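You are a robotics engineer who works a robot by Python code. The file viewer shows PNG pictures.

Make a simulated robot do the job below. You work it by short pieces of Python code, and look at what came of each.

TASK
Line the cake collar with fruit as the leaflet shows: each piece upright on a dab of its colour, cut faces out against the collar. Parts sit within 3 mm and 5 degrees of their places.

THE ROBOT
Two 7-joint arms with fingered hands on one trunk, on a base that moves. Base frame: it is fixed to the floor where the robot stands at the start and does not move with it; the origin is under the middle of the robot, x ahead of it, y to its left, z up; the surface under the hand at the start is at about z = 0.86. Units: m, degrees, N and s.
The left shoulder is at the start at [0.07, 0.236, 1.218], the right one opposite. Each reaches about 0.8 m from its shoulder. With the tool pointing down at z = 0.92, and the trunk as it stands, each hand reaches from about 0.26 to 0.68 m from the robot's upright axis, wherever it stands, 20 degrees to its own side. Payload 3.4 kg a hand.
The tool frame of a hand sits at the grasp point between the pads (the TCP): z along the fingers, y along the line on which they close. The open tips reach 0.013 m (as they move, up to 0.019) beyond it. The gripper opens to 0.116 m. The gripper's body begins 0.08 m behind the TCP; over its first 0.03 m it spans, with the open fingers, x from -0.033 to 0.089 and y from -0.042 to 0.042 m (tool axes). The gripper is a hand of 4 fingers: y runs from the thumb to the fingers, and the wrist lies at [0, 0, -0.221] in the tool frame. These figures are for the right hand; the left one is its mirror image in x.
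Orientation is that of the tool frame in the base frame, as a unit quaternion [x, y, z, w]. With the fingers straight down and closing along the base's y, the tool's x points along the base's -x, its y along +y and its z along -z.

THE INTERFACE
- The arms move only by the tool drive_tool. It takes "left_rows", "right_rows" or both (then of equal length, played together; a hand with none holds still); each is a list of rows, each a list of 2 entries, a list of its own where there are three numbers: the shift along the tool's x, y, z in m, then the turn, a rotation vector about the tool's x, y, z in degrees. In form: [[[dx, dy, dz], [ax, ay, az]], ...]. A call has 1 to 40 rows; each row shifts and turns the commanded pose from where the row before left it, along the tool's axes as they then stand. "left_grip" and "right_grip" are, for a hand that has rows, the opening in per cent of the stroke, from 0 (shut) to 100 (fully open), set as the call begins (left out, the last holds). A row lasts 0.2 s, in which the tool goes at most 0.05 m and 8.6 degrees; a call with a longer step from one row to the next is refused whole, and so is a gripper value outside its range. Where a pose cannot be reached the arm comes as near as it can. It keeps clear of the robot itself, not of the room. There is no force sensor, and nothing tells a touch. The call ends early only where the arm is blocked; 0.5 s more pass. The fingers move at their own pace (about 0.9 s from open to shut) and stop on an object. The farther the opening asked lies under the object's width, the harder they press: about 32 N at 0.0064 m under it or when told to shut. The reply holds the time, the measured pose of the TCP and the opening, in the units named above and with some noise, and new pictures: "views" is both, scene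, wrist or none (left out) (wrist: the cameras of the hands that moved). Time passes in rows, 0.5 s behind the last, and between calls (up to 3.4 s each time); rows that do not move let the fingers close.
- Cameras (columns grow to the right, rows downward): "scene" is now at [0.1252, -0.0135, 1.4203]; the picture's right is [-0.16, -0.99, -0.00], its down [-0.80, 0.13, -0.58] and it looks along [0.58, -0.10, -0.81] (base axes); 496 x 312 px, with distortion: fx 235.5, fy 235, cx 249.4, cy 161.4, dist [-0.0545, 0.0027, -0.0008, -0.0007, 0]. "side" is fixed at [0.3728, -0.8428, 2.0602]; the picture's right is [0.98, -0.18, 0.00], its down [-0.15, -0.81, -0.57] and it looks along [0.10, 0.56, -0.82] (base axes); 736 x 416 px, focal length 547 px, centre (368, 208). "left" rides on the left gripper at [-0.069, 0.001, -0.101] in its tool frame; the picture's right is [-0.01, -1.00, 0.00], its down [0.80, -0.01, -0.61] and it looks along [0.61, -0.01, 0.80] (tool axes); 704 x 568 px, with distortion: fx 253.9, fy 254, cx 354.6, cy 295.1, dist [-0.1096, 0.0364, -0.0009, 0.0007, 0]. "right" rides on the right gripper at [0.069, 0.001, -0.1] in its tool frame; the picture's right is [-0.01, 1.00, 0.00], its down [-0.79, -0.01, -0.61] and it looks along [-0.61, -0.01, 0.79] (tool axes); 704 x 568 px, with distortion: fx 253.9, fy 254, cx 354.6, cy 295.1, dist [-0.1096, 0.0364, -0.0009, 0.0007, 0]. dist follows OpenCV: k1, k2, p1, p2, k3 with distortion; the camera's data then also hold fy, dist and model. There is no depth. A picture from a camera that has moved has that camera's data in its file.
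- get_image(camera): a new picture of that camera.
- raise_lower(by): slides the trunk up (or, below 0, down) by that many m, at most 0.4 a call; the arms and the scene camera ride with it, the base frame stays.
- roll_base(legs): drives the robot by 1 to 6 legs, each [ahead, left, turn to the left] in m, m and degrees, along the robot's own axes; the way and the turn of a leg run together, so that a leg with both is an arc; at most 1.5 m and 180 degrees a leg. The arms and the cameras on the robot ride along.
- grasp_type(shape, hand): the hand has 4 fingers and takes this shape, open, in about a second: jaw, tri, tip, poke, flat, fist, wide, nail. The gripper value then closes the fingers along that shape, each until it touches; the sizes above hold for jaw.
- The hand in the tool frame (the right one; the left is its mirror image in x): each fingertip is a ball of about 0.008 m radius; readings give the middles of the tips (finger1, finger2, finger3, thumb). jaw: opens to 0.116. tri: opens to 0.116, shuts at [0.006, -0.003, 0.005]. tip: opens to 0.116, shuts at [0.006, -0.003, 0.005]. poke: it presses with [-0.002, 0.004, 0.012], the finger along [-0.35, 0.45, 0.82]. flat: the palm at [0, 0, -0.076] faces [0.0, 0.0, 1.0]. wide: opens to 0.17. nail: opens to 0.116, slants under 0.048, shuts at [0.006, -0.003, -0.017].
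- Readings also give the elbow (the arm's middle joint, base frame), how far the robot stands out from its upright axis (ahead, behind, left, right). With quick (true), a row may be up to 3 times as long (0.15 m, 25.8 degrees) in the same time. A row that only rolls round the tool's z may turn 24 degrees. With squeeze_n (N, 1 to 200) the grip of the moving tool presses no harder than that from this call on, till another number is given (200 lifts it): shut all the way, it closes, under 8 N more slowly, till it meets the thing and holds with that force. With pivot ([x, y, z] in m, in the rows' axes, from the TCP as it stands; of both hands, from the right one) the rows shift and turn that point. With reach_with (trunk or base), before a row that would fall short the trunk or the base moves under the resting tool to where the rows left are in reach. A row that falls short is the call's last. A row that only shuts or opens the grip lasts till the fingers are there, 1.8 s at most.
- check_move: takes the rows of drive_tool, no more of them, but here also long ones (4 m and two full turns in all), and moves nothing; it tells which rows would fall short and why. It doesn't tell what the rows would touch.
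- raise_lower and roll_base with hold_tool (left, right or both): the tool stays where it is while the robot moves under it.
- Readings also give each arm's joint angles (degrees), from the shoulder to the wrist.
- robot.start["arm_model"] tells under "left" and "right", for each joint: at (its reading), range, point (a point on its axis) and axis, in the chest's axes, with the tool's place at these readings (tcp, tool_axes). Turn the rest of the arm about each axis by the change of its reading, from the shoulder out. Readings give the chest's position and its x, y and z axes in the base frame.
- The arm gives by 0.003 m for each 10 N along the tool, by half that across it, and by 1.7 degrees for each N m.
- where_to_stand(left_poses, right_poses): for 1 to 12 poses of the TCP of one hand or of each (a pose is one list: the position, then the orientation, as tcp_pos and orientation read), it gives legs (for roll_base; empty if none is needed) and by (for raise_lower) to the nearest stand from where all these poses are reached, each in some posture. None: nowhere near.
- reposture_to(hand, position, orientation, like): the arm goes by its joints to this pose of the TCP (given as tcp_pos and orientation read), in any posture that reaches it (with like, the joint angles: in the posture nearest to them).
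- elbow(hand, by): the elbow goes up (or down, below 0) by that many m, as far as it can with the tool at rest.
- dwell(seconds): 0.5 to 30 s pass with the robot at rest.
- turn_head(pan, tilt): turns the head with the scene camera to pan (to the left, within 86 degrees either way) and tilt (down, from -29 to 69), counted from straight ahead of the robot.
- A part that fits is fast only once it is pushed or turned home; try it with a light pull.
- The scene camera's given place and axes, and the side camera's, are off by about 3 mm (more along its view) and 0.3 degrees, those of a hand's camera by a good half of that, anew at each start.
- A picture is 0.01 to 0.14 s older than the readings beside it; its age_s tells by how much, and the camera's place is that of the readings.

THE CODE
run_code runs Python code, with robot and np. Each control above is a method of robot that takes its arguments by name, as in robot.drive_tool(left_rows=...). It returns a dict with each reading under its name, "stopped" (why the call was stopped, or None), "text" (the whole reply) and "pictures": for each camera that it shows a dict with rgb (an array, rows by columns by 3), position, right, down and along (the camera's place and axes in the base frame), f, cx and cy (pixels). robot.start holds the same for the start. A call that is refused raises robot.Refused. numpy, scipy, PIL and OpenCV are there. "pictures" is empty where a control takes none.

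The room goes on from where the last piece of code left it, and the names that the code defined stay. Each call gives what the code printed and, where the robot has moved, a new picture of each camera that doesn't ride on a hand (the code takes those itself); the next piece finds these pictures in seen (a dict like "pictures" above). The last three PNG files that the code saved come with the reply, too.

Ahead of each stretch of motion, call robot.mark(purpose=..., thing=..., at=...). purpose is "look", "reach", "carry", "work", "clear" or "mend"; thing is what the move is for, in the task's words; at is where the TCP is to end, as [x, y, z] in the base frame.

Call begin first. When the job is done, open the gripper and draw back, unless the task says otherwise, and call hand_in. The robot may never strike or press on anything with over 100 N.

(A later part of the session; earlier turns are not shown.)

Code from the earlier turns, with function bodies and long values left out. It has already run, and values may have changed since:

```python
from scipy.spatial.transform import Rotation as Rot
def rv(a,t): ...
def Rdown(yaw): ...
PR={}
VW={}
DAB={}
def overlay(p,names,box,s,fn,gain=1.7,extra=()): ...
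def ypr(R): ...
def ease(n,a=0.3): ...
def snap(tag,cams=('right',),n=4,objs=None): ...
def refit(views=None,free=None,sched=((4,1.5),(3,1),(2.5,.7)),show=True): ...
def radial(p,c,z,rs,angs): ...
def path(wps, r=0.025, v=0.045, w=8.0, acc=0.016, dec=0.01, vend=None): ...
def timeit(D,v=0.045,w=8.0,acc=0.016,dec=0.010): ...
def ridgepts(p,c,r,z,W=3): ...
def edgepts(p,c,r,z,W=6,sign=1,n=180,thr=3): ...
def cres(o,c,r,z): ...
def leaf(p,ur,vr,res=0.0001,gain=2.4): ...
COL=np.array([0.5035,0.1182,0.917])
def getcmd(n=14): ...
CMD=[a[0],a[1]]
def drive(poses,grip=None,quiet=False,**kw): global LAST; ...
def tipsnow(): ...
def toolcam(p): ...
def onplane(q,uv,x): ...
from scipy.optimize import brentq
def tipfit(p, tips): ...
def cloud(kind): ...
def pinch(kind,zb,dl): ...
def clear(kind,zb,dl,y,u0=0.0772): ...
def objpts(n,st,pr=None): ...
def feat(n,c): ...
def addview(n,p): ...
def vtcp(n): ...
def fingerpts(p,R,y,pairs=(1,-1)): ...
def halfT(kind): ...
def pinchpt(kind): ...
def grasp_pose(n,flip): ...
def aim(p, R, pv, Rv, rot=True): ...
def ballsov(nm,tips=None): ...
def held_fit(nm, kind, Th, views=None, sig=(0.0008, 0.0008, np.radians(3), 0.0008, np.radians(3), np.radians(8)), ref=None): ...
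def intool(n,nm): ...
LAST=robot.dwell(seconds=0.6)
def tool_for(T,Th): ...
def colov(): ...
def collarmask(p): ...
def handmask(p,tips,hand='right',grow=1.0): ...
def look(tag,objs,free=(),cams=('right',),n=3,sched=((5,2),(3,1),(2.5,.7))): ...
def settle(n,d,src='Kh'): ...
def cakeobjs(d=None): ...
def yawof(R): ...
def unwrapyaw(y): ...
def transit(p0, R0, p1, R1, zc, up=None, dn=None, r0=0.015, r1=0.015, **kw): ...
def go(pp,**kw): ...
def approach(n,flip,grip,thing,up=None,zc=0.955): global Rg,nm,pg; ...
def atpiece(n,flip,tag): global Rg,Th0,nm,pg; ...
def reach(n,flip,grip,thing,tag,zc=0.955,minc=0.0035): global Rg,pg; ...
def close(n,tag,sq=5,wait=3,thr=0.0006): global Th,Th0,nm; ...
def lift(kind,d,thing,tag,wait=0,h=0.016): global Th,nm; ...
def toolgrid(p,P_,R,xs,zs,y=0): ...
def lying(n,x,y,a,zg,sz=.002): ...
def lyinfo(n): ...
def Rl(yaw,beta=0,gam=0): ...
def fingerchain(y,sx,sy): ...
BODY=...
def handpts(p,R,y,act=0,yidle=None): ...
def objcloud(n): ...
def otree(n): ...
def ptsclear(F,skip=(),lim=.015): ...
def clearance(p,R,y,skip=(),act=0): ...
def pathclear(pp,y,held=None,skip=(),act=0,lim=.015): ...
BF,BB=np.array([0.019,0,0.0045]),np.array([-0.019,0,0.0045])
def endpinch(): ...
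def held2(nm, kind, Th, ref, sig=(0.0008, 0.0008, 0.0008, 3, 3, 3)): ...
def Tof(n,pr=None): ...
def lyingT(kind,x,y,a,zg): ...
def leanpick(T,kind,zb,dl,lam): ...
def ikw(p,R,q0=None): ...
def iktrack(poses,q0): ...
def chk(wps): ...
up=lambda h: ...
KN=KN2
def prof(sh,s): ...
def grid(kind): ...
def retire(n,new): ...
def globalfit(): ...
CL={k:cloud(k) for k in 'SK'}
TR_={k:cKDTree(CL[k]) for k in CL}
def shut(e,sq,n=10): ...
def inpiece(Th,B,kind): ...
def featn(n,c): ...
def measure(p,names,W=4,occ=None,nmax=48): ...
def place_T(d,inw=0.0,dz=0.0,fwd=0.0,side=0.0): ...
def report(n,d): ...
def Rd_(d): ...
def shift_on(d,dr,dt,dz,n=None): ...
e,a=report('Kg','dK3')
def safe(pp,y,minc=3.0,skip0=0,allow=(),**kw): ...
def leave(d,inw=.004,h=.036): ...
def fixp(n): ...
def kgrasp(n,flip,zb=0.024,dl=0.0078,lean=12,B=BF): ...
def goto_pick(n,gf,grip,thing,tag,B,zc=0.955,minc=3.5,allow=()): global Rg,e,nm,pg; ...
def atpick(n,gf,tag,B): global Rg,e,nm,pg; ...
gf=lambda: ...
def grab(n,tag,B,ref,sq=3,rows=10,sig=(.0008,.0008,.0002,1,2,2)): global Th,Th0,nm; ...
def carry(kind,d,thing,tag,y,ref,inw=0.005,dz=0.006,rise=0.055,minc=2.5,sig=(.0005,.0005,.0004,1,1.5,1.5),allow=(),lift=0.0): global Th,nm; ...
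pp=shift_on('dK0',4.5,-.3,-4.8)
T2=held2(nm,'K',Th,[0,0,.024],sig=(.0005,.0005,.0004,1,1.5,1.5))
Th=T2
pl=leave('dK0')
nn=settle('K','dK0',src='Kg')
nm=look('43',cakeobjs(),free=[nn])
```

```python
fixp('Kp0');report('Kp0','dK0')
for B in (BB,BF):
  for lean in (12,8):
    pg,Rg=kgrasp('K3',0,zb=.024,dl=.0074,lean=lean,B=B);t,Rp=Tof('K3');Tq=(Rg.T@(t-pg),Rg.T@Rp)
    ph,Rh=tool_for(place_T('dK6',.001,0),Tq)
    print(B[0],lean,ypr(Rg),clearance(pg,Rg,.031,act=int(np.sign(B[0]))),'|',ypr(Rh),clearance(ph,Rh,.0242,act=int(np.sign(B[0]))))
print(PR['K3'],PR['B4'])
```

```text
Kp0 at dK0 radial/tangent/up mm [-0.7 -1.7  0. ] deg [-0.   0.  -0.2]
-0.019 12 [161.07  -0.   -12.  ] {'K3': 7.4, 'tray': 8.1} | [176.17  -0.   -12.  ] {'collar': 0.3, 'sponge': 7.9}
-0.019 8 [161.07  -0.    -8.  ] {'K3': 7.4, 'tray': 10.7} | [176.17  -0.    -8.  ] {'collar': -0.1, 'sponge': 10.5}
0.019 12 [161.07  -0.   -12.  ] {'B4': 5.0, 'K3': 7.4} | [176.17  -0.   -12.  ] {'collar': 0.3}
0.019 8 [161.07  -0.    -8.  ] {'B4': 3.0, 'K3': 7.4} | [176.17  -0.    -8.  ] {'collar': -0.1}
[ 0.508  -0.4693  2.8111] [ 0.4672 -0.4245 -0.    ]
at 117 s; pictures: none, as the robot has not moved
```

```python
gf=lambda: kgrasp('K3',0,zb=.024,dl=.0074,lean=11,B=BB)
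goto_pick('K3',gf,40,'kiwi half','44',BB,zc=0.96)
```

```text
rows 20 clear {'K3': 7.6, 'tray': 8.7}
t 122.6 n 20 stop None p [ 0.527  -0.4743  0.8943] err mm [1.5 1.  1.1] ypr [160.93  -0.24 -11.14] errdeg [-0.18  0.21 -0.14] w 0.0461 q [78.4, 105.7, -99.5, 95.1, -83.4, 79.0, -62.9]
right44 n 246 med 0.27 seen tcp [ 0.5264 -0.4755  0.8949] -cmd mm [ 0.9 -0.1  1.7] deg [-0.12  0.16 -0.09]
K3 refit by [-0.2 -0.3 -0.5] ball in piece [-8.4 -0.3 25.8] e [-1.1  0.1 -1.8] rot [-0.2 -0.1 -0.3]
at 123 s; pictures: scene, side, a.png
```

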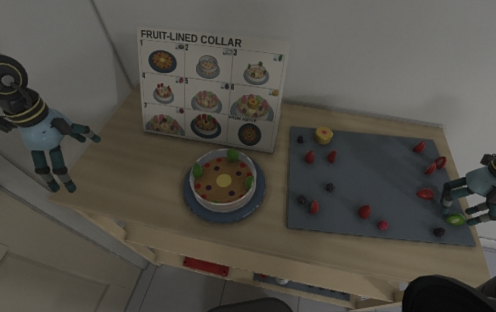

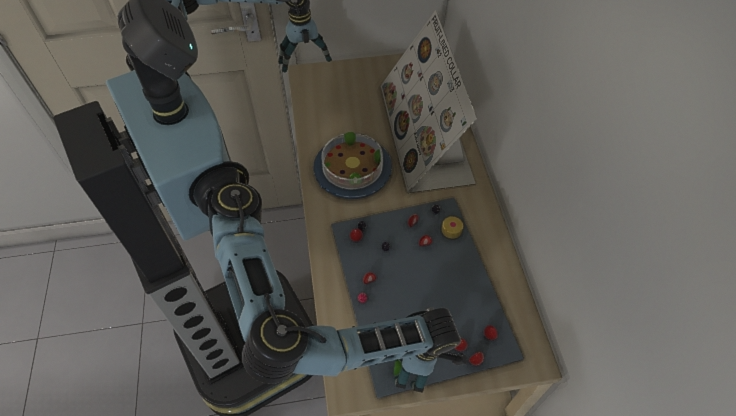

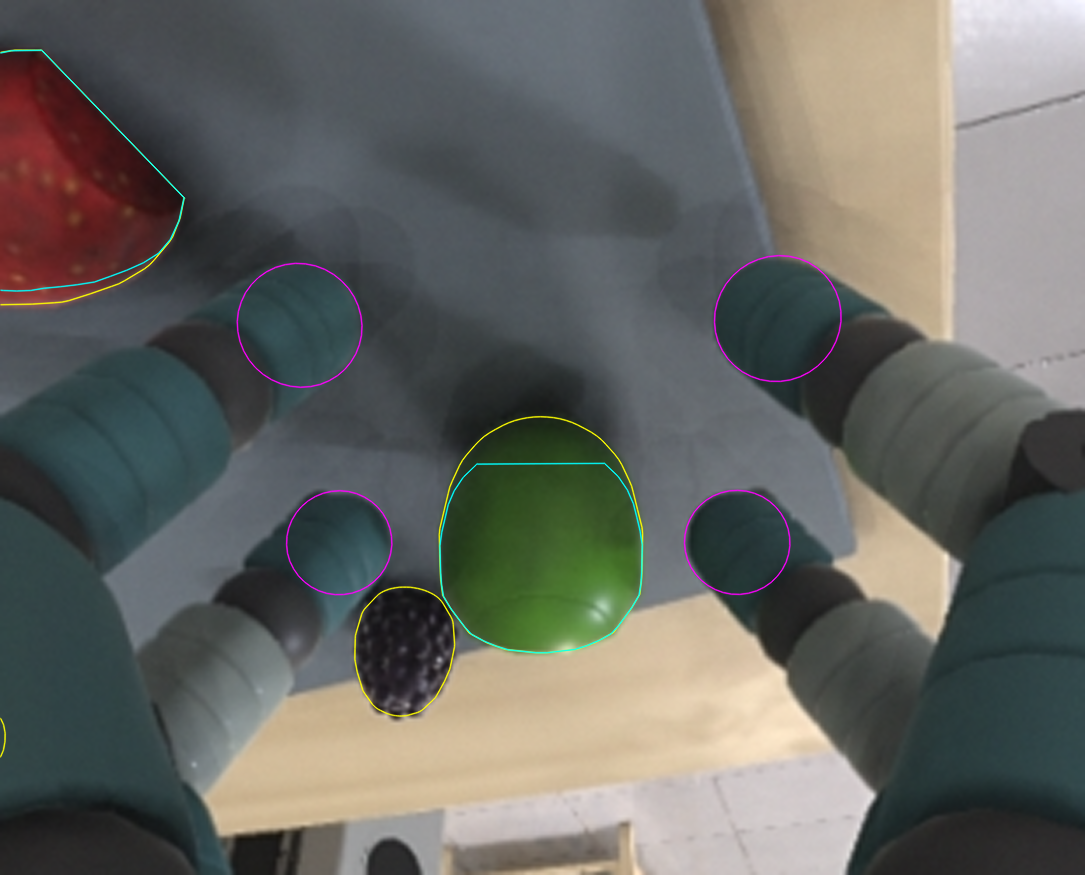

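```python
e=e*[1.4,1,1.1]
grab('K3','45',BB,[0,0,.024])
```

```text
t 125.1 n 10 stop None p [ 0.5248 -0.4744  0.8926] err mm [0.8 0.8 1.4] ypr [161.06  -0.23 -11.13] errdeg [-0.17  0.2  -0.01] w 0.0066 q [78.1, 105.9, -99.8, 95.4, -83.4, 78.4, -62.9]
[[0.0187, 0.0081, 0.0037], [-0.0193, 0.0223, 0.0032], [-0.0191, -0.0219, 0.0048], [0.0186, -0.0039, 0.0039]]
right45 n 191 med 0.24 seen tcp [ 0.5244 -0.4756  0.8924] -cmd mm [ 0.4 -0.4  1.2] deg [-0.09  0.13 -0.04]
held n 67 med 0.24 moved mm [0.7 0.6 0.1] deg [-0.   1.9  1.2] sd [0.3 0.1 0.2] [0.6 0.6 1.3]
ball in piece before [ 1.9  0.4 23.2] now [ 1.2 -0.3 23.1] face at 8.4
at 125 s; pictures: scene, side, a.png
```

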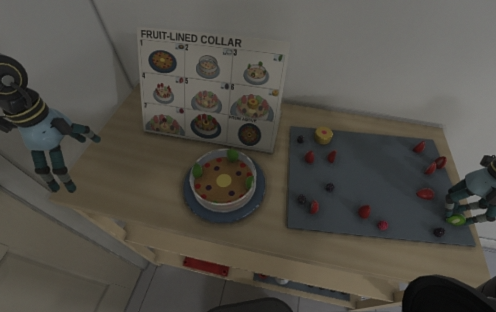

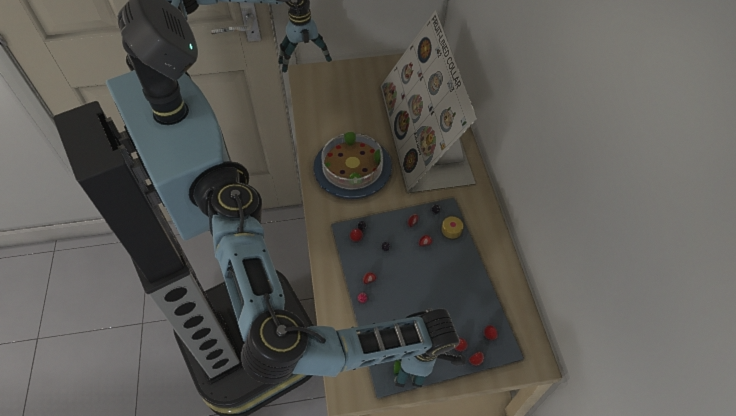

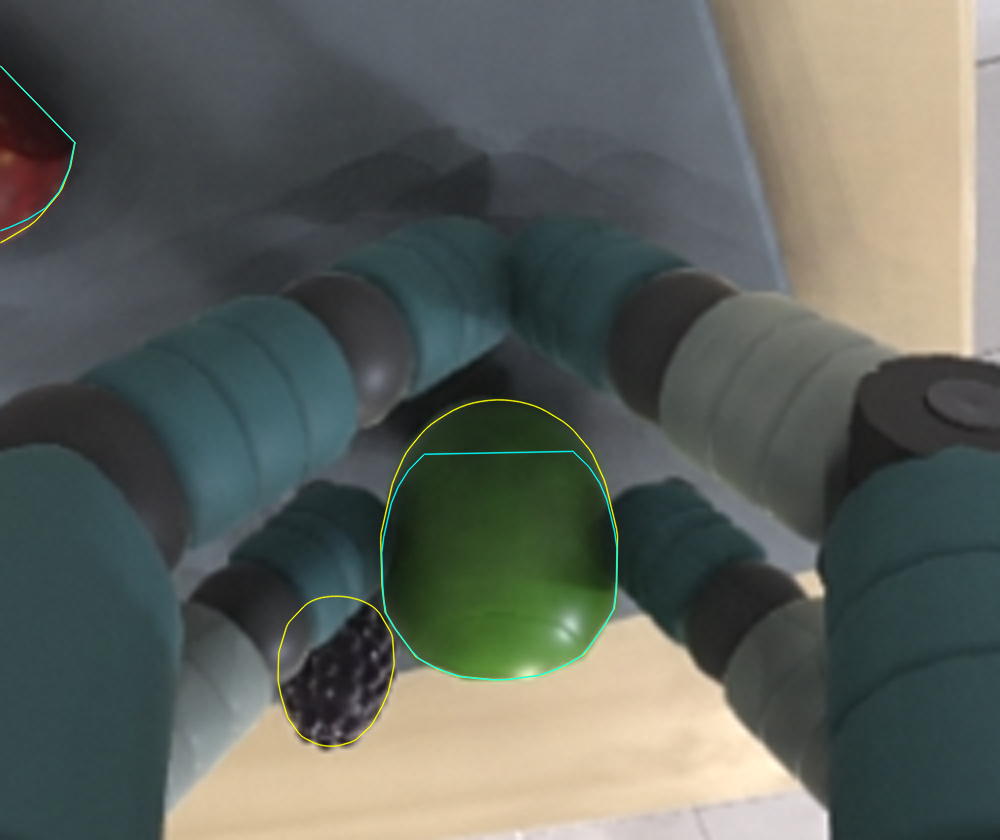

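```python
COL[:2]=[0.5044,0.1170]
carry('K','dK6','kiwi half','46',0.022,[0,0,.024],inw=0.0058,minc=2.3)
```

```text
rows 22 clear {'*tray': 0.5, 'collar': 4.3, '*sponge': 5.8, '*collar': 7.1, '*table': 7.9, 'tray': 8.6, 'sponge': 12.3}
t 131.1 n 22 stop None p [0.4596 0.1189 0.9139] err mm [-0.5 -1.  -1.6] ypr [175.31  -0.31 -13.09] errdeg [-0.11  0.14 -0.12] w 0.0063 q [81.4, 15.8, -95.0, 87.8, -85.1, 81.0, 6.3]
[[0.0195, 0.0083, 0.0047], [-0.0187, 0.0208, 0.0041], [-0.0191, -0.0219, 0.0048], [0.0186, -0.0039, 0.0039]]
right46 n 473 med 0.29 seen tcp [0.4588 0.1194 0.9156] -cmd mm [-1.3 -0.5  0.1] deg [-0.24  0.12 -0.01]
held n 49 med 0.23 moved mm [-0.1 -0.1 -0.2] deg [-1.   0.3 -0.9] sd [0.4 0.1 0.2] [0.6 0.7 1.2]
Kg at dK6 radial/tangent/up mm [-4.8  0.2  5.9] deg [-0.8  0.2 -0.9]
at 131 s; pictures: scene, side, a.png
```

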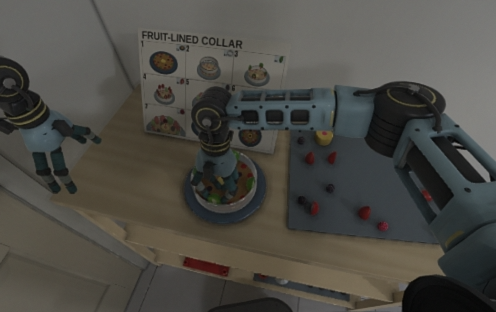

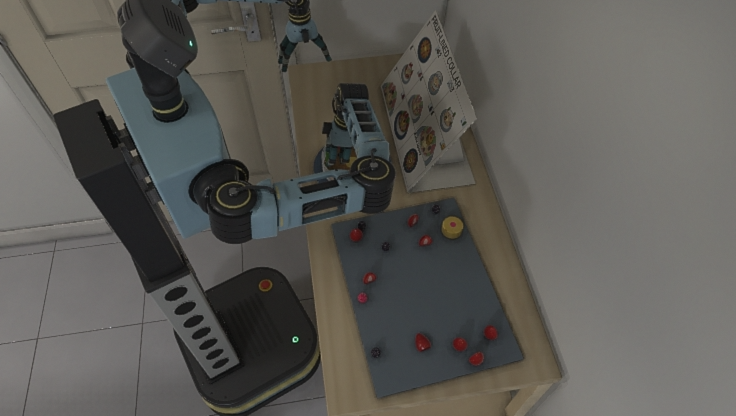

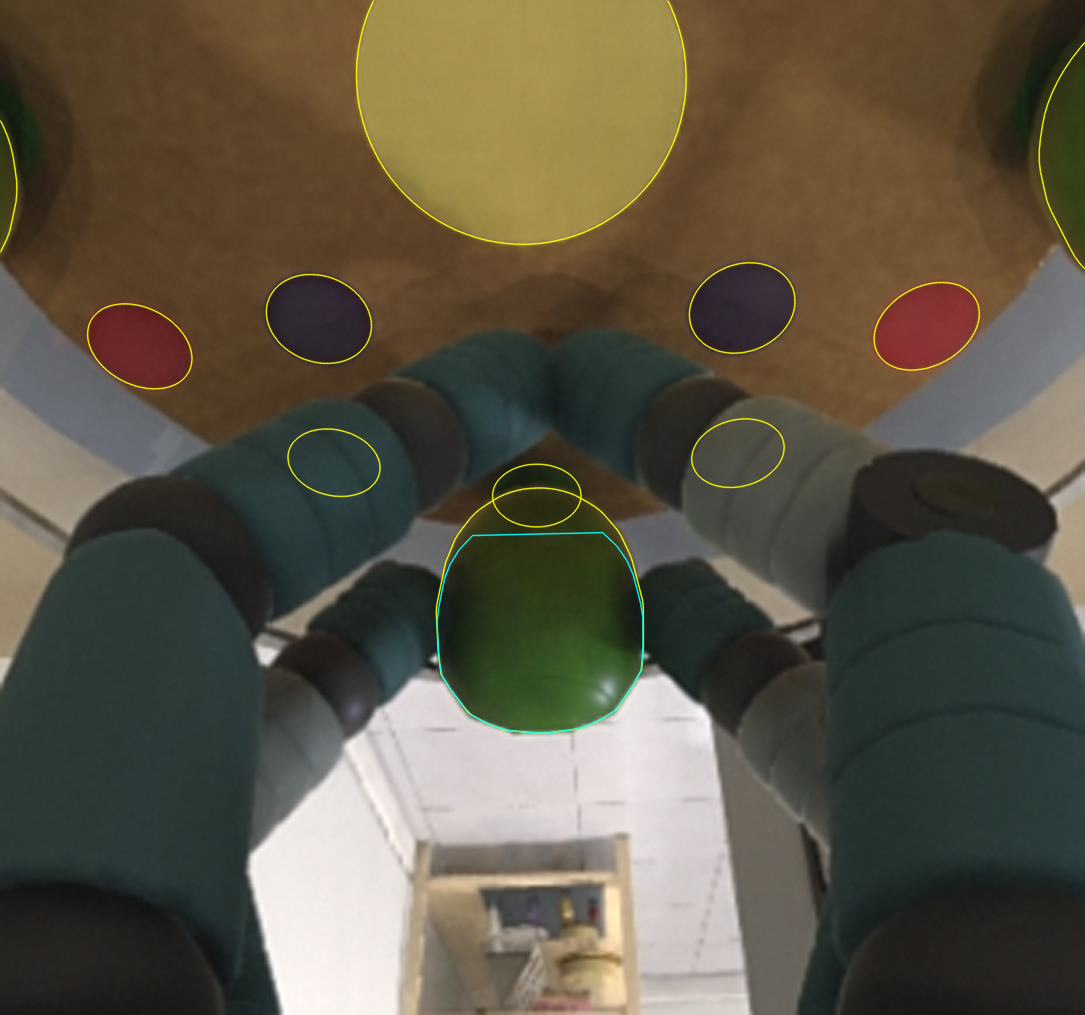

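```python
pp=shift_on('dK6',3.9,-.3,-5.0)
drive(pp)
nm=look('47',cakeobjs('dK6'));T2=held2(nm,'K',Th,[0,0,.024],sig=(.0005,.0005,.0004,1,1.5,1.5));Th=T2;report('Kg','dK6')
print(LAST['right_fingertips'])
overlay(VW[nm],cakeobjs()+['Kg'],(270,200,440,360),6,'a.png',gain=1.9,extra=colov())
```

```text
t 134.4 n 3 stop None p [0.457  0.1208 0.9108] err mm [0.8 0.3 0.3] ypr [175.31  -0.31 -13.09] errdeg [-0.11  0.14 -0.12] w 0.0063 q [80.9, 15.5, -95.3, 87.8, -85.5, 80.6, 6.5]
right47 n 456 med 0.31 seen tcp [0.4563 0.1203 0.9109] -cmd mm [ 0.  -0.2  0.4] deg [-0.2   0.12  0.  ]
held n 52 med 0.24 moved mm [-0.1  0.1  0.1] deg [0.1 0.3 0.2] sd [0.4 0.1 0.2] [0.6 0.7 1.1]
Kg at dK6 radial/tangent/up mm [-2.4 -0.3  1.2] deg [-0.7  0.5 -0.6]
[[0.0195, 0.0083, 0.0047], [-0.0187, 0.0208, 0.0041], [-0.0191, -0.0219, 0.0048], [0.0186, -0.0039, 0.0039]]
at 135 s; pictures: scene, side, a.png
```

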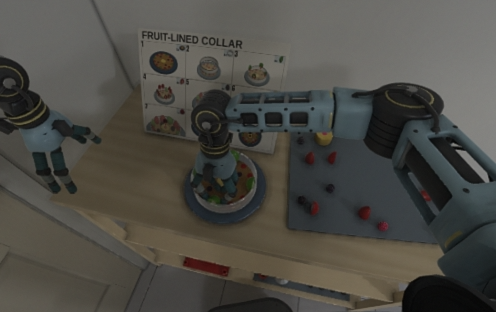

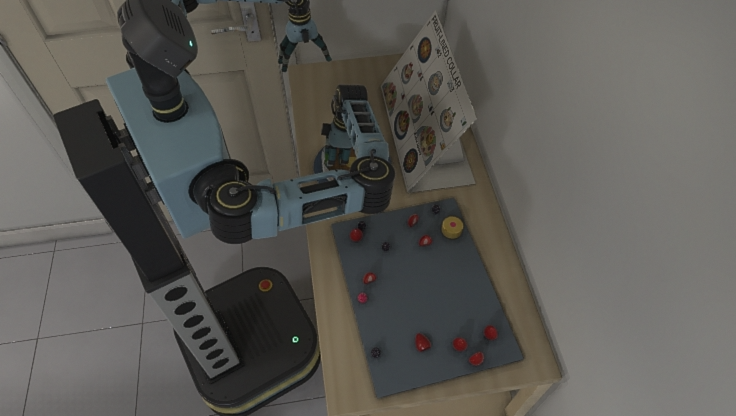

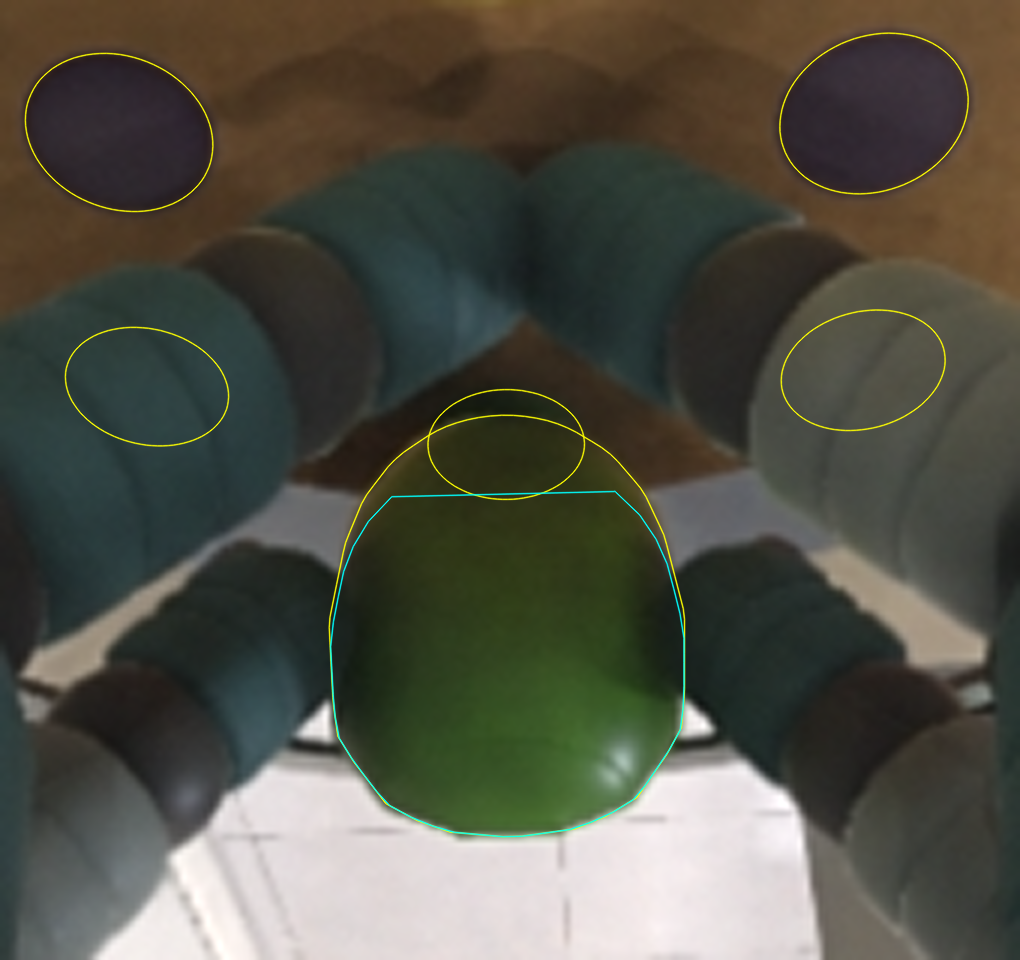

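```python
p1=CMD[0]+Rd_('dK6')@np.array([1.6,0,-.2])/1e3
drive([(p1,CMD[1])])
nm=look('48',cakeobjs('dK6'));T2=held2(nm,'K',Th,[0,0,.024],sig=(.0005,.0005,.0004,1,1.5,1.5));Th=T2;report('Kg','dK6')
```

```text
t 137.2 n 1 stop None p [0.4548 0.1211 0.909 ] err mm [ 0.2  0.5 -1.3] ypr [175.31  -0.31 -13.09] errdeg [-0.11  0.14 -0.12] w 0.0063 q [80.9, 15.5, -95.4, 88.1, -85.6, 80.5, 6.8]
right48 n 459 med 0.3 seen tcp [0.4546 0.1201 0.91  ] -cmd mm [-0.1 -0.5 -0.2] deg [-0.26  0.1   0.  ]
held n 51 med 0.24 moved mm [-0. -0.  0.] deg [-0.2 -0.3 -0.2] sd [0.4 0.1 0.2] [0.6 0.7 1.2]
Kg at dK6 radial/tangent/up mm [-0.6 -0.2  0.4] deg [-0.9  0.2 -0.8]
at 138 s; pictures: scene, side
```

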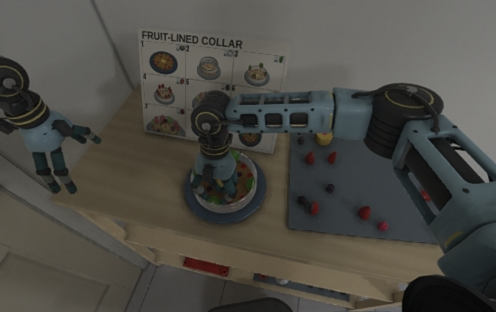

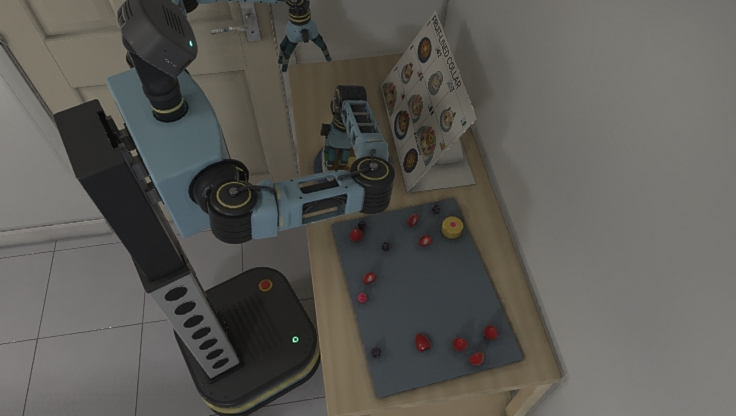

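```python
pl=leave('dK6')
robot.mark(purpose='clear',thing='kiwi half',at=[float(x) for x in pl[-1][0]])
drive([tuple(CMD)],grip=28,squeeze_n=200);print(LAST['right_fingertips'])
nn=settle('K','dK6',src='Kg')
drive(pl)
nm=look('49',cakeobjs(),free=[nn]);report(nn,'dK6')
overlay(VW[nm],cakeobjs(),(150,80,560,420),2.5,'a.png',gain=1.9,extra=colov())
snap('49',('left',),objs=cakeobjs());overlay(VW['left49'],cakeobjs(),(275,330,465,450),5,'b.png',gain=1.9,extra=colov())
```

```text
t 138.5 n 1 stop None p [0.4548 0.1212 0.9088] err mm [ 0.2  0.6 -1.5] ypr [175.31  -0.31 -13.09] errdeg [-0.11  0.14 -0.12] w 0.0329 q [80.8, 15.5, -95.4, 88.1, -85.6, 80.4, 6.8]
[[0.0193, 0.0243, 0.0043], [-0.0183, 0.0237, 0.0047], [-0.0188, -0.024, 0.0047], [0.0194, -0.024, 0.0052]]
t 139.9 n 4 stop None p [0.4592 0.1217 0.946 ] err mm [ 0.6  1.4 -0.3] ypr [175.31  -0.31 -13.09] errdeg [-0.11  0.14 -0.12] w 0.0336 q [83.9, 16.1, -92.8, 88.9, -82.8, 83.9, 7.2]
right49 n 525 med 0.24 seen tcp [0.4597 0.1204 0.9457] -cmd mm [ 1.1  0.1 -0.6] deg [-0.14  0.14 -0.04]
Kp6 at dK6 radial/tangent/up mm [0.1 0.2 0. ] deg [-0.   0.  -0.7]
at 140 s; pictures: scene, side, a.png, b.png
```

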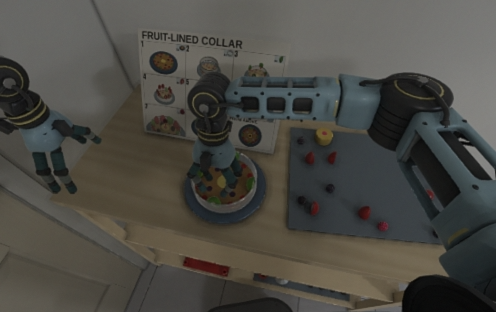

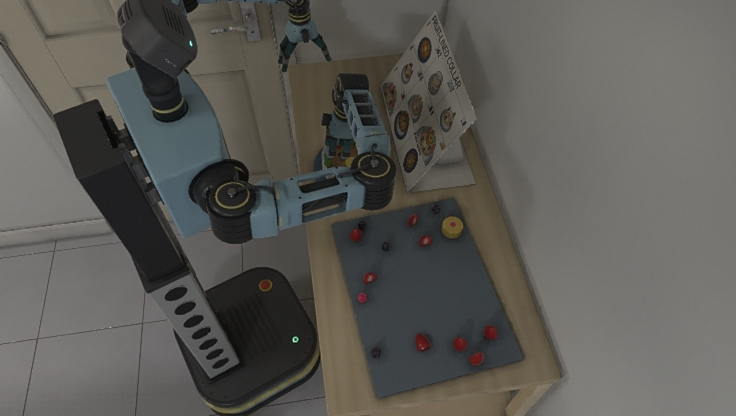

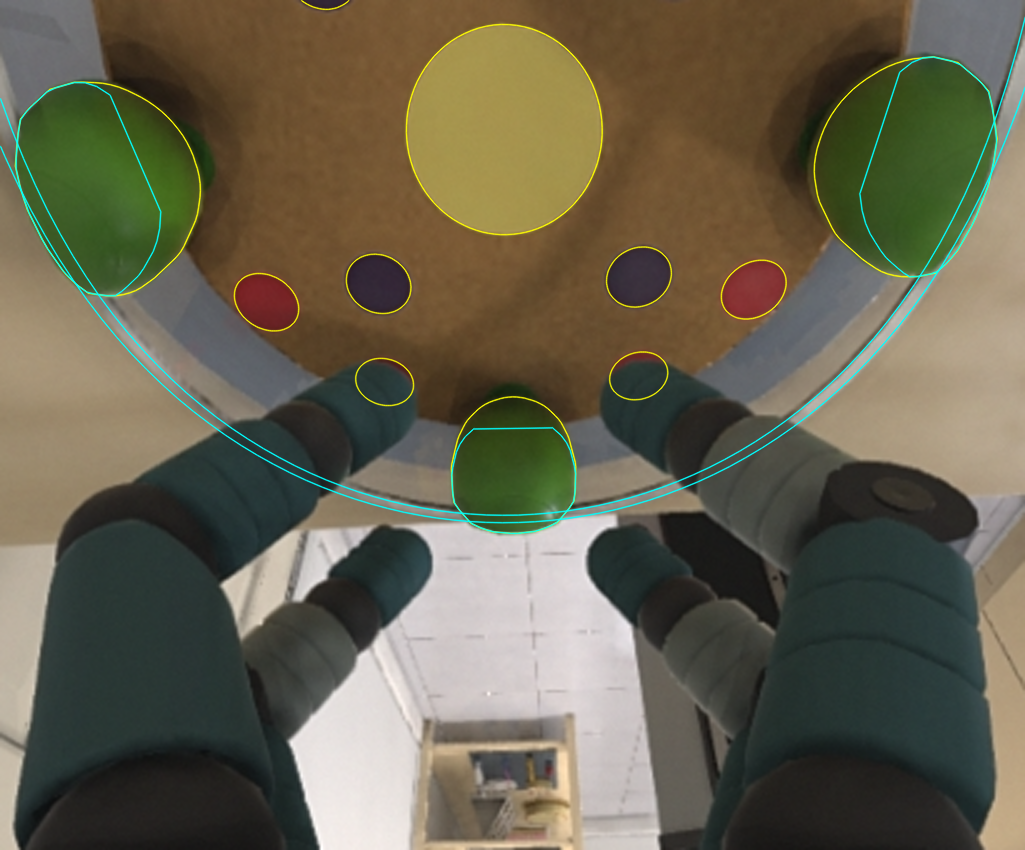

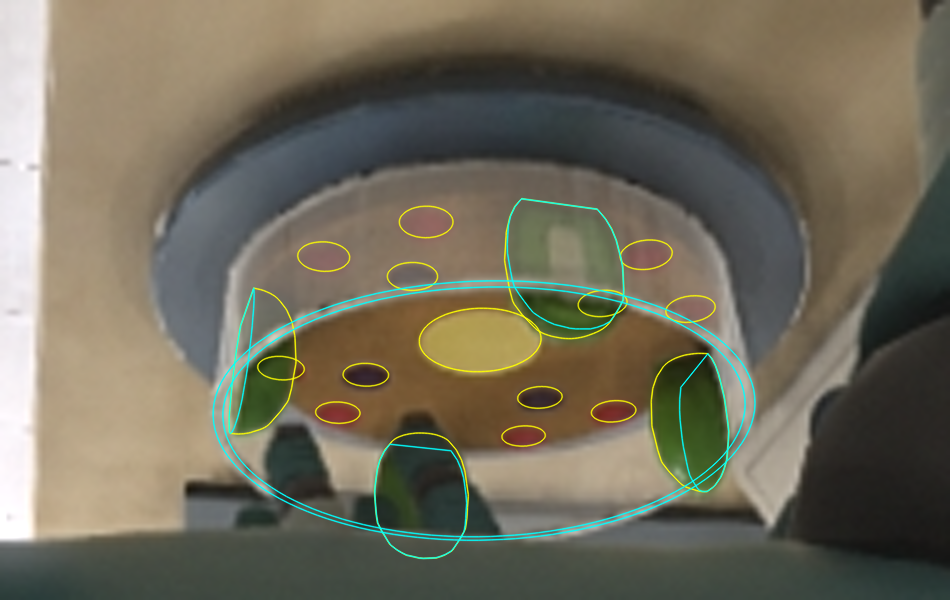

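```python
fixp('Kp6');report('Kp6','dK6')
print(PR['shS'],KN,len(CL['S']))
zz=np.arange(24,41,1.0)/1e3;print([(int(z*1e3),round(float(prof(PR['shS'],z/PR['shS'][0])*PR['shS'][1]*1e3),1)) for z in zz])
def spinch(h1,gam,pen=0.0007):
    g=np.radians(gam);o=np.array([0.008-pen,0,h1]);u=np.array([-np.cos(g),0,np.sin(g)])
    L=brentq(lambda L:TR_['S'].query(o+u*L)[0]-(0.008-pen),0.016,0.05)
    i=o+u*L;c=CL['S'][TR_['S'].query(i)[1]];n=(i-c)/np.linalg.norm(i-c)
    f=c-np.array([0,0,h1]);phi=np.degrees(np.arctan2(f[2],-f[0]));sl=np.degrees(np.arctan2(n[2],-n[0]))
    return o,i,L,c,phi,sl-phi
for h1 in (29,31,32,33,34,35):
    for gam in (10,12,14,16,18,20):
        o,i,L,c,a1,a2=spinch(h1/1e3,gam);print(h1,gam,'L',round(L*1e3,1),'c',np.round(c[[0,2]]*1e3,1),'angles',round(a1,1),round(a2,1),end=' || ')
    print()
```

```text
Kp6 at dK6 radial/tangent/up mm [-0.  -0.1  0.1] deg [-0.   0.   2.1]
[0.0408 0.9989 0.0121 0.0141 0.0156 0.0164 0.0162 0.0153 0.0144 0.0126 0.0109 0.0097 0.0082 0.0065 0.005  0.004  0.0003] [0.    0.07  0.15  0.25  0.35  0.45  0.55  0.65  0.73  0.8   0.86  0.91  0.955 0.985 1.   ] 28800
[(24, 13.7), (25, 13.3), (26, 12.8), (27, 12.3), (28, 11.8), (29, 11.3), (30, 10.8), (31, 10.4), (32, 10.0), (33, 9.5), (34, 8.8), (35, 8.2), (36, 7.4), (37, 6.6), (38, 5.8), (39, 4.9), (40, 4.2)]
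29 10 L 25.0 c [-10.6  30.5] angles 8.3 14.2 || 29 12 L 24.8 c [-10.3  31.3] angles 12.7 10.2 || 29 14 L 24.7 c [-9.9 32.1] angles 17.3 6.0 || 29 16 L 24.5 c [-9.7 32.6] angles 20.3 5.4 || 29 18 L 24.4 c [-9.6 32.9] angles 22.0 8.3 || 29 20 L 24.2 c [-9.2 33.4] angles 25.3 6.9 || 
31 10 L 24.2 c [-9.8 32.3] angles 7.8 15.3 || 31 12 L 24.0 c [-9.7 32.6] angles 9.3 18.4 || 31 14 L 23.7 c [-9.6 32.9] angles 11.0 21.2 || 31 16 L 23.5 c [-9.1 33.6] angles 16.1 15.7 || 31 18 L 23.2 c [-8.7 34.1] angles 19.7 13.9 || 31 20 L 23.1 c [-8.2 34.9] angles 25.3 7.7 || 
32 10 L 23.8 c [-9.7 32.6] angles 3.5 25.4 || 32 12 L 23.5 c [-9.6 32.9] angles 5.1 28.4 || 32 14 L 23.2 c [-9.1 33.6] angles 10.2 22.9 || 32 16 L 22.9 c [-8.6 34.4] angles 15.6 16.9 || 32 18 L 22.7 c [-8.2 34.9] angles 19.4 14.8 || 32 20 L 22.5 c [-8.1 35.2] angles 21.4 16.8 || 
33 10 L 23.2 c [-9.4 33.1] angles 0.7 31.8 || 33 12 L 22.9 c [-8.9 33.9] angles 5.6 26.5 || 33 14 L 22.6 c [-8.4 34.6] angles 11.1 20.4 || 33 16 L 22.3 c [-8.1 35.2] angles 15.0 18.2 || 33 18 L 22.1 c [-8.1 35.2] angles 15.0 24.7 || 33 20 L 21.8 c [-7.5 35.9] angles 21.5 16.8 || 
34 10 L 22.6 c [-8.9 33.9] angles -0.8 34.5 || 34 12 L 22.3 c [-8.4 34.6] angles 4.4 28.7 || 34 14 L 22.0 c [-8.1 35.2] angles 8.2 26.6 || 34 16 L 21.7 c [-7.9 35.4] angles 10.2 28.5 || 34 18 L 21.4 c [-7.5 35.9] angles 14.5 25.4 || 34 20 L 21.1 c [-6.8 36.7] angles 21.6 16.8 || 
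35 10 L 22.0 c [-8.2 34.9] angles -0.6 33.1 || 35 12 L 21.7 c [-8.1 35.2] angles 1.2 35.4 || 35 14 L 21.4 c [-7.7 35.7] angles 5.0 32.9 || 35 16 L 21.0 c [-7.3 36.2] angles 9.3 29.8 || 35 18 L 20.7 c [-6.6 37. ] angles 16.5 21.1 || 35 20 L 20.5 c [-6.2 37.5] angles 21.6 16.8 ||
at 140 s; pictures: none, as the robot has not moved
```

```python
def sgraspT(T,s,h1=0.031,gam=14,lean=-17,B=BF):
    o,i,L,c,a1,a2=spinch(h1,gam);g=np.radians(gam);t,Rp=T
    y=s*np.array([np.cos(g),0,-np.sin(g)]);z=-np.array([np.sin(g),0,np.cos(g)]);R=Rp@np.c_[np.cross(y,z),y,z]@rv([0,1,0],np.radians(lean))
    return t+Rp@((o+i)/2+[halfT('S'),0,0])-R@B,R
print([(j['at'],j['range']) for j in robot.start['arm_model']['right']['joints']] if 'joints' in robot.start['arm_model']['right'] else robot.start['arm_model']['right'])
print(BODY.round(3))
for n in ['S1','S2','S3','S4','S6','S7','S8']:
    for s in (1,-1):
        p,R=sgraspT(Tof(n),s);print(n,s,round(yawof(R)),clearance(p,R,.0195,act=1))
for d in [k for k in DAB if k[1]=='S']:
    for s in (1,-1):
        p,R=sgraspT(place_T(d,0,.0078),s);print(d,s,round(yawof(R)),clearance(p,R,.0118,act=1),clearance(p,R,.016))
```

```text
{'at': [36.87, 80.47, -11.94, 127.51, -80.37, 114.59, 133.63], 'range': [[-66.0, 170.0], [-23.0, 147.0], [-147.0, 147.0], [2.0, 144.0], [-164.0, 164.0], [-115.0, 115.0], [-172.0, 172.0]], 'point': [[0.0672, -0.168, 0.0004], [0.0672, -0.2349, 0.0005], [0.0754, -0.3158, -0.0103], [0.1204, -0.5037, -0.0232], [0.2022, -0.4645, 0.0218], [0.3377, -0.3349, 0.108], [0.3379, -0.3349, 0.053]], 'axis': [[0.0, -1.0, 0.001], [-0.7987, -0.0006, -0.6018], [0.0997, -0.9863, -0.1313], [-0.4153, -0.1612, 0.8953], [0.6566, 0.628, 0.4177], [-0.6902, 0.7236, -0.0031], [0.0034, -0.0011, -1.0]], 'slides': [False, False, False, False, False,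 False, False], 'tcp': [0.3385, -0.3351, -0.1134], 'tool_axes': [[-1.0, -0.0003, -0.0034], [-0.0003, 1.0, -0.0011], [0.0034, -0.0011, -1.0]]}
[[-0.025 -0.034 -0.082  0.008]
 [-0.025 -0.034 -0.1    0.008]
 [-0.025 -0.034 -0.118  0.008]
 [-0.025  0.    -0.082  0.008]
 [-0.025  0.    -0.1    0.008]
 [-0.025  0.    -0.118  0.008]
 [-0.025  0.034 -0.082  0.008]
 [-0.025  0.034 -0.1    0.008]
 [-0.025  0.034 -0.118  0.008]
 [ 0.    -0.034 -0.082  0.008]
 [ 0.    -0.034 -0.1    0.008]
 [ 0.    -0.034 -0.118  0.008]
 [ 0.     0.    -0.082  0.008]
 [ 0.     0.    -0.1    0.008]
 [ 0.     0.    -0.118  0.008]
 [ 0.     0.034 -0.082  0.008]
 [ 0.     0.034 -0.1    0.008]
 [ 0.     0.034 -0.118  0.008]
 [ 0.025 -0.034 -0.082  0.008]
 [ 0.025 -0.034 -0.1    0.008]
 [ 0.025 -0.034 -0.118  0.008]
 [ 0.025  0.    -0.082  0.008]
 [ 0.025  0.    -0.1    0.008]
 [ 0.025  0.    -0.118  0.008]
 [ 0.025  0.034 -0.082  0.008]
 [ 0.025  0.034 -0.1    0.008]
 [ 0.025  0.034 -0.118  0.008]
 [-0.044 -0.006 -0.091  0.007]
 [-0.044 -0.006 -0.105  0.007]
 [-0.044 -0.006 -0.119  0.007]
 [-0.044  0.006 -0.091  0.007]
 [-0.044  0.006 -0.105  0.007]
 [-0.044  0.006 -0.119  0.007]
 [ 0.04   0.    -0.112  0.008]
 [ 0.055  0.    -0.112  0.008]
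 [ 0.074  0.    -0.108  0.018]
 [ 0.     0.    -0.14   0.035]
 [ 0.     0.    -0.16   0.035]
 [ 0.     0.    -0.18   0.035]
 [ 0.     0.    -0.221  0.058]]
S1 1 -2 {'S1': 6.7, 'B1': 9.6}
S1 -1 178 {'S1': 6.7, 'B1': 9.3}
S2 1 -144 {'S2': 6.7}
S2 -1 36 {'S2': 6.7, 'S3': 13.6}
S3 1 179 {'S3': 6.7}
S3 -1 -1 {'S3': 6.7}
S4 1 -167 {'S4': 6.7}
S4 -1 13 {'S4': 6.7}
S6 1 -36 {'S7': 1.1, 'S6': 6.7}
S6 -1 144 {'S6': 6.7}
S7 1 8 {'S6': 3.3, 'S7': 6.7}
S7 -1 -172 {'S7': 6.7, 'S6': 8.3}
S8 1 -60 {'S8': 6.7}
S8 -1 120 {'S8': 6.7}
dS1 1 -64 {'collar': 0.2, 'Kp0': 7.3} {'collar': 0.8, 'Kp0': 9.4}
dS1 -1 116 {'collar': 0.2} {'collar': 0.8}
dS2 1 -34 {'collar': 0.2} {'collar': 0.7}
dS2 -1 146 {'collar': 0.2, 'Kp3': 7.4} {'collar': 0.7, 'Kp3': 9.6}
dS4 1 26 {'collar': 0.1, 'Kp3': 7.4} {'collar': 0.5, 'Kp3': 9.6}
dS4 -1 -154 {'collar': 0.1} {'collar': 0.5}
dS5 1 56 {'collar': 0.1} {'collar': 0.5}
dS5 -1 -124 {'collar': 0.1, 'Kp6': 7.2} {'collar': 0.5, 'Kp6': 9.4}
dS7 1 116 {'collar': 0.1, 'Kp6': 7.2} {'collar': 0.5, 'Kp6': 9.4}
dS7 -1 -64 {'collar': 0.1} {'collar': 0.5}
dS8 1 146 {'collar': 0.1} {'collar': 0.6}
dS8 -1 -34 {'collar': 0.1, 'Kp9': 6.9} {'collar': 0.6, 'Kp9': 9.1}
dS10 1 -154 {'collar': 0.2, 'Kp9': 6.9} {'collar': 0.8, 'Kp9': 9.1}
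dS10 -1 26 {'collar': 0.2} {'collar': 0.8}
dS11 1 -124 {'collar': 0.2} {'collar': 0.9}
dS11 -1 56 {'collar': 0.2, 'Kp0': 7.3} {'collar': 0.9, 'Kp0': 9.4}
at 140 s; pictures: none, as the robot has not moved
```

```python
q0=LAST['right_joint angles']
def qat(p,R,yaw):
    w=[tuple(CMD)];y0=unwrapyaw(yawof(CMD[1]))
    ps=[(CMD[0]+(p-CMD[0])*u,Rdown(y0+(yaw-y0)*u)) for u in np.linspace(0,1,14)]
    d=Rot.from_matrix(Rdown(yaw).T@R).as_rotvec()
    ps+=[(p,Rdown(yaw)@Rot.from_rotvec(d*u).as_matrix()) for u in (.33,.66,1)]
    return iktrack(ps,q0)
for n in ['S1','S2','S3','S4','S6','S7','S8']:
    for s in (1,-1):
        p,R=sgraspT(Tof(n),s);y=unwrapyaw(yawof(R));print(n,s,round(y),qat(p,R,y))
for d in [k for k in DAB if k[1]=='S']:
    for s in (1,-1):
        p,R=sgraspT(place_T(d,0,.0078),s);y=yawof(R)%360;print(d,s,round(y),qat(p,R,y),ptsclear(handpts(p,R,.016),lim=.06).get('leaf'))
```

```text
S1 1 -2 (array([  29.,   50.,  -51.,  135., -143.,  113.,  170.]), np.float64(0.0169), array([ 0.4  , -0.379,  1.058]))
S1 -1 178 (array([  88.,   53., -106.,  116.,  -83.,   89.,   -2.]), np.float64(0.0001), array([ 0.477, -0.355,  1.204]))
S2 1 216 (array([  84.,   45., -100.,   75.,  -73.,   89.,  -80.]), np.float64(0.0001), array([ 0.489, -0.324,  1.193]))
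S2 -1 36 (array([ 78.,  65., -94., 102., -90.,  56., 111.]), np.float64(0.0001), array([ 0.441, -0.408,  1.189]))
S3 1 179 (array([ 83.,  62., -98.,  83., -69.,  80., -55.]), np.float64(0.0001), array([ 0.453, -0.394,  1.196]))
S3 -1 -1 (array([  81.,   76.,  -98.,  110., -106.,   54.,  152.]), np.float64(0.0001), array([ 0.407, -0.444,  1.2  ]))
S4 1 193 (array([  90.,   93., -110.,  121.,  -79.,   80.,  -60.]), np.float64(0.0001), array([ 0.337, -0.487,  1.209]))
S4 -1 13 (array([  83.,  112., -108.,  140., -107.,   50.,  129.]), np.float64(0.0001), array([ 0.248, -0.508,  1.22 ]))
S6 1 -36 (array([  86.,   85., -104.,   90., -112.,   77.,  155.]), np.float64(0.0001), array([ 0.373, -0.469,  1.209]))
S6 -1 144 (array([  86.,   69., -107.,   54.,  -78.,   95.,  -48.]), np.float64(0.0001), array([ 0.432, -0.42 ,  1.202]))
S7 1 8 (array([  86.,   92., -104.,   88., -108.,   58.,  104.]), np.float64(0.0002), array([ 0.342, -0.485,  1.211]))
S7 -1 188 (array([  88.,   69., -109.,   56.,  -93.,   89.,  -88.]), np.float64(0.0001), array([ 0.431, -0.422,  1.205]))
S8 1 300 (array([ 111.,   61., -145.,   73.,  -97.,   68., -170.]), np.float64(0.0769), array([ 0.449, -0.398,  1.249]))
S8 -1 120 (array([  79.,   42., -109.,    5.,  -61.,   99.,  -46.]), np.float64(0.033), array([ 0.489, -0.313,  1.166]))
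dS1 1 296 (array([  82.,  -21.,  -91.,   17., -101.,  103., -150.]), np.float64(0.0041), array([ 0.413, -0.032,  1.183])) 38.4
dS1 -1 116 (array([ 80.,   4., -87.,  47., -77.,  86.,  38.]), np.float64(0.0002), array([ 0.48 , -0.129,  1.173])) 39.4
dS2 1 326 (array([  81.,  -21.,  -90.,   30., -110.,  101., -167.]), np.float64(0.0024), array([ 0.413, -0.032,  1.179])) None
dS2 -1 146 (array([ 82., -21., -90.,  12., -78.,  97.,  -0.]), np.float64(0.001), array([ 0.413, -0.032,  1.183])) None
dS4 1 26 (array([  89.,   -7., -102.,   79., -108.,   89.,  170.]), np.float64(0.0002), array([ 0.46 , -0.084,  1.206])) None
dS4 -1 206 (array([ 85., -18., -99.,  44., -81., 102., -31.]), np.float64(0.0001), array([ 0.425, -0.042,  1.19 ])) None
dS5 1 56 (array([  91.,    4., -104.,  100., -113.,   81.,  154.]), np.float64(0.0001), array([ 0.484, -0.127,  1.216])) None
dS5 -1 236 (array([  89.,  -10., -103.,   70.,  -85.,  100.,  -44.]), np.float64(0.0001), array([ 0.451, -0.07 ,  1.205])) None
dS7 1 116 (array([  84.,   34.,  -99.,  125., -115.,   65.,   88.]), np.float64(0.0001), array([ 0.501, -0.27 ,  1.187])) None
dS7 -1 296 (array([  95.,   10., -108.,  111., -103.,   91.,  -81.]), np.float64(0.0001), array([ 0.494, -0.159,  1.234])) None
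dS8 1 146 (array([ 81.,  44., -95., 121., -97.,  62.,  39.]), np.float64(0.0001), array([ 0.49 , -0.317,  1.182])) None
dS8 -1 326 (array([  95.,   26., -109.,  123., -116.,   83., -112.]), np.float64(0.0002), array([ 0.505, -0.232,  1.231])) None
dS10 1 206 (array([ 83.,  32., -93.,  86., -74.,  84., -45.]), np.float64(0.0001), array([ 0.502, -0.26 ,  1.185])) None
dS10 -1 26 (array([  83.,   44.,  -95.,  113., -110.,   63.,  159.]), np.float64(0.0002), array([ 0.49 , -0.318,  1.188])) None
dS11 1 236 (array([ 85.,  16., -96.,  63., -75.,  95., -81.]), np.float64(0.0001), array([ 0.499, -0.182,  1.19 ])) 45.3
dS11 -1 56 (array([ 80.,  37., -90.,  95., -92.,  63., 113.]), np.float64(0.0002), array([ 0.498, -0.284,  1.177])) 43.4
at 140 s; pictures: none, as the robot has not moved
```

```python
def chkto(p,R,yaw=None):
    y0=unwrapyaw(yawof(CMD[1]));yaw=yawof(R)%360 if yaw is None else yaw
    w=[(CMD[0]+(p+up(.05)-CMD[0])*u,Rdown(y0+(yaw-y0)*u)) for u in (.33,.66)]+[(p+up(.05),R),(p,R)]
    return chk(w)
for d,s,B,ln in [('dS2',-1,BF,-17),('dS2',-1,BB,17),('dS2',1,BF,-17),('dS2',1,BB,17),('dS1',-1,BF,-17),('dS1',1,BF,-17),('dS4',-1,BF,-17)]:
    p,R=sgraspT(place_T(d,0,.0078),s,lean=ln,B=B);print(d,s,B[0],chkto(p,R),'\n')
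for n,s,B,ln in [('S8',-1,BF,-17),('S8',-1,BB,17),('S6',-1,BF,-17),('S7',-1,BF,-17)]:
    p,R=sgraspT(Tof(n),s,lean=ln,B=B);print(n,s,B[0],chkto(p,R),'\n')
print({k:v for k,v in LAST.items() if k not in('pictures','text')})
```

```text
dS2 -1 0.019 right hand would fall short: row 4 (row 4: joint 2 at its end (1 is at the shoulder); short by 0.01 m and 0.0 degrees; the last pose is in reach with the trunk moved by -0.05 m; with reach_with the robot looks for a place from which the rows are in reach) 

dS2 -1 -0.019 every row is in reach 

dS2 1 0.019 every row is in reach 

dS2 1 -0.019 right hand would fall short: row 4 (row 4: joint 7 at its end (1 is at the shoulder); short by 0.041 m and 0.0 degrees; the last pose is in reach with the trunk moved by -0.05 m; with reach_with the robot looks for a place from which the rows are in reach) 

dS1 -1 0.019 every row is in reach 

dS1 1 0.019 right hand would fall short: row 4 (row 4: the arm would meet the robot's body; short by 0.033 m and 0.0 degrees; no clear posture reaches the last pose from here; it does with the base 0.1 m ahead and 0.0 to the left; it does with the tool turned by [14.0, -4.0, 0.0] degrees about the base axes; with reach_with the robot looks  

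dS4 -1 0.019 every row is in reach 

S8 -1 0.019 right hand would fall short: row 3, 4 (row 3: the arm is stretched; short by 0.026 m and 4.0 degrees; no clear posture reaches the last pose from here; it does with the base 0.071 m ahead and -0.071 to the left; it does with the tool turned by [-9.0, -29.0, -1.0] degrees about the base axes; with reach_with the robot looks for a 

S8 -1 -0.019 every row is in reach 

S6 -1 0.019 every row is in reach 

S7 -1 0.019 every row is in reach 

{'stopped': None, 't': 139.9, 'left_tcp_pos': [0.4183, 0.424, 1.0084], 'left_orientation': [0.767, -0.642, 0.0, 0.003], 'left_gripper_width': 0.1157, 'left_shape': 'jaw', 'left_fingertips': [[-0.0186, 0.0653, 0.0055], [0.0185, 0.0661, 0.0049], [0.0193, -0.0656, 0.0048], [-0.0183, -0.0651, 0.0059]], 'left_joint angles': [94.7, 64.3, -93.7, 100.6, -87.8, 90.2, 25.7], 'left_elbow': [0.1184, 0.476, 1.2313], 'right_tcp_pos': [0.4592, 0.1217, 0.946], 'right_orientation': [0.993, -0.041, -0.114, -0.002], 'right_gripper_width': 0.0336, 'right_shape': 'tip', 'right_fingertips': [[0.0189, 0.0251, 0.0037], [-0.0183, 0.0237, 0.0047], [-0.0189, -0.025, 0.0047], [0.0194, -0.024, 0.0052]], 'right_joint angles': [83.9, 16.1, -92.8, 88.9, -82.8, 83.9, 7.2], 'right_elbow': [0.4977, -0.1851, 1.1905], "right joints allow a turn about the tool's z of": [170.0, -180.0], 'trunk travel left (down, up)': [-0.725, 0.215], 'robot x, y, heading': [0.0767, -0.0399, 20.8], 'stands out': [0.558, 0.263, 0.537, 0.343], 'chest position': [0.0847, -0.0373, 1.2198], 'chest axes': [[0.9361, 0.3519, -0.003], [-0.3519, 0.9361, -0.0011], [0.0024, 0.0021, 1.0]], 'head pan, tilt': [-9.5, 54.1]}
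at 140 s; pictures: scene, side
```

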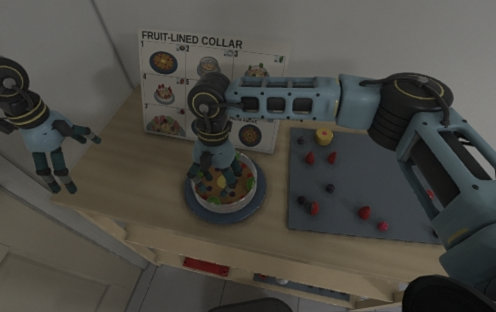

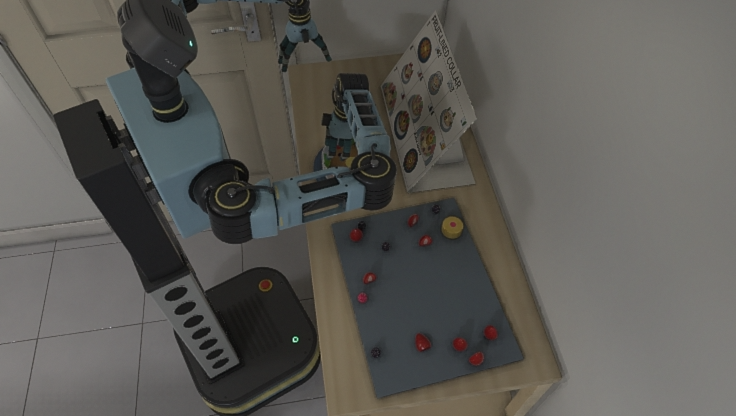

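```python
GS=dict(h1=0.031,gam=14)
gf=lambda: sgraspT(Tof('S3'),1,**GS)
goto_pick('S3',gf,20,'strawberry half','50',BF,zc=0.955)
print(LAST['right_fingertips'])
o,i,L,c,a1,a2=spinch(**GS);print('want ball mid',np.round((o+i)/2*1e3,1))
```

```text
rows 14 clear {'S3': 6.8, 'Kp9': 11.9}
t 143.8 n 14 stop None p [ 0.6257 -0.1682  0.9141] err mm [-0.5 -0.8  2.2] ypr [179.52  13.88 -17.  ] errdeg [-0.02  0.08  0.12] w 0.0228 q [76.8, 62.2, -89.2, 83.3, -73.1, 82.7, -53.1]
right50 n 226 med 0.36 seen tcp [ 0.6266 -0.1682  0.9135] -cmd mm [ 0.4 -0.8  1.7] deg [0.13 0.12 0.1 ]
S3 refit by [-0.5  0.2  0.7] ball in piece [-3.4  0.8 35.7] e [-0.8  0.8 -1.8] rot [0.3 0.1 0.6]
[[0.0192, 0.0199, 0.0054], [-0.0191, 0.02, 0.0043], [-0.0193, -0.0191, 0.0039], [0.019, -0.0192, 0.0047]]
want ball mid [-4.2  0.  33.9]
at 144 s; pictures: scene, side, a.png
```

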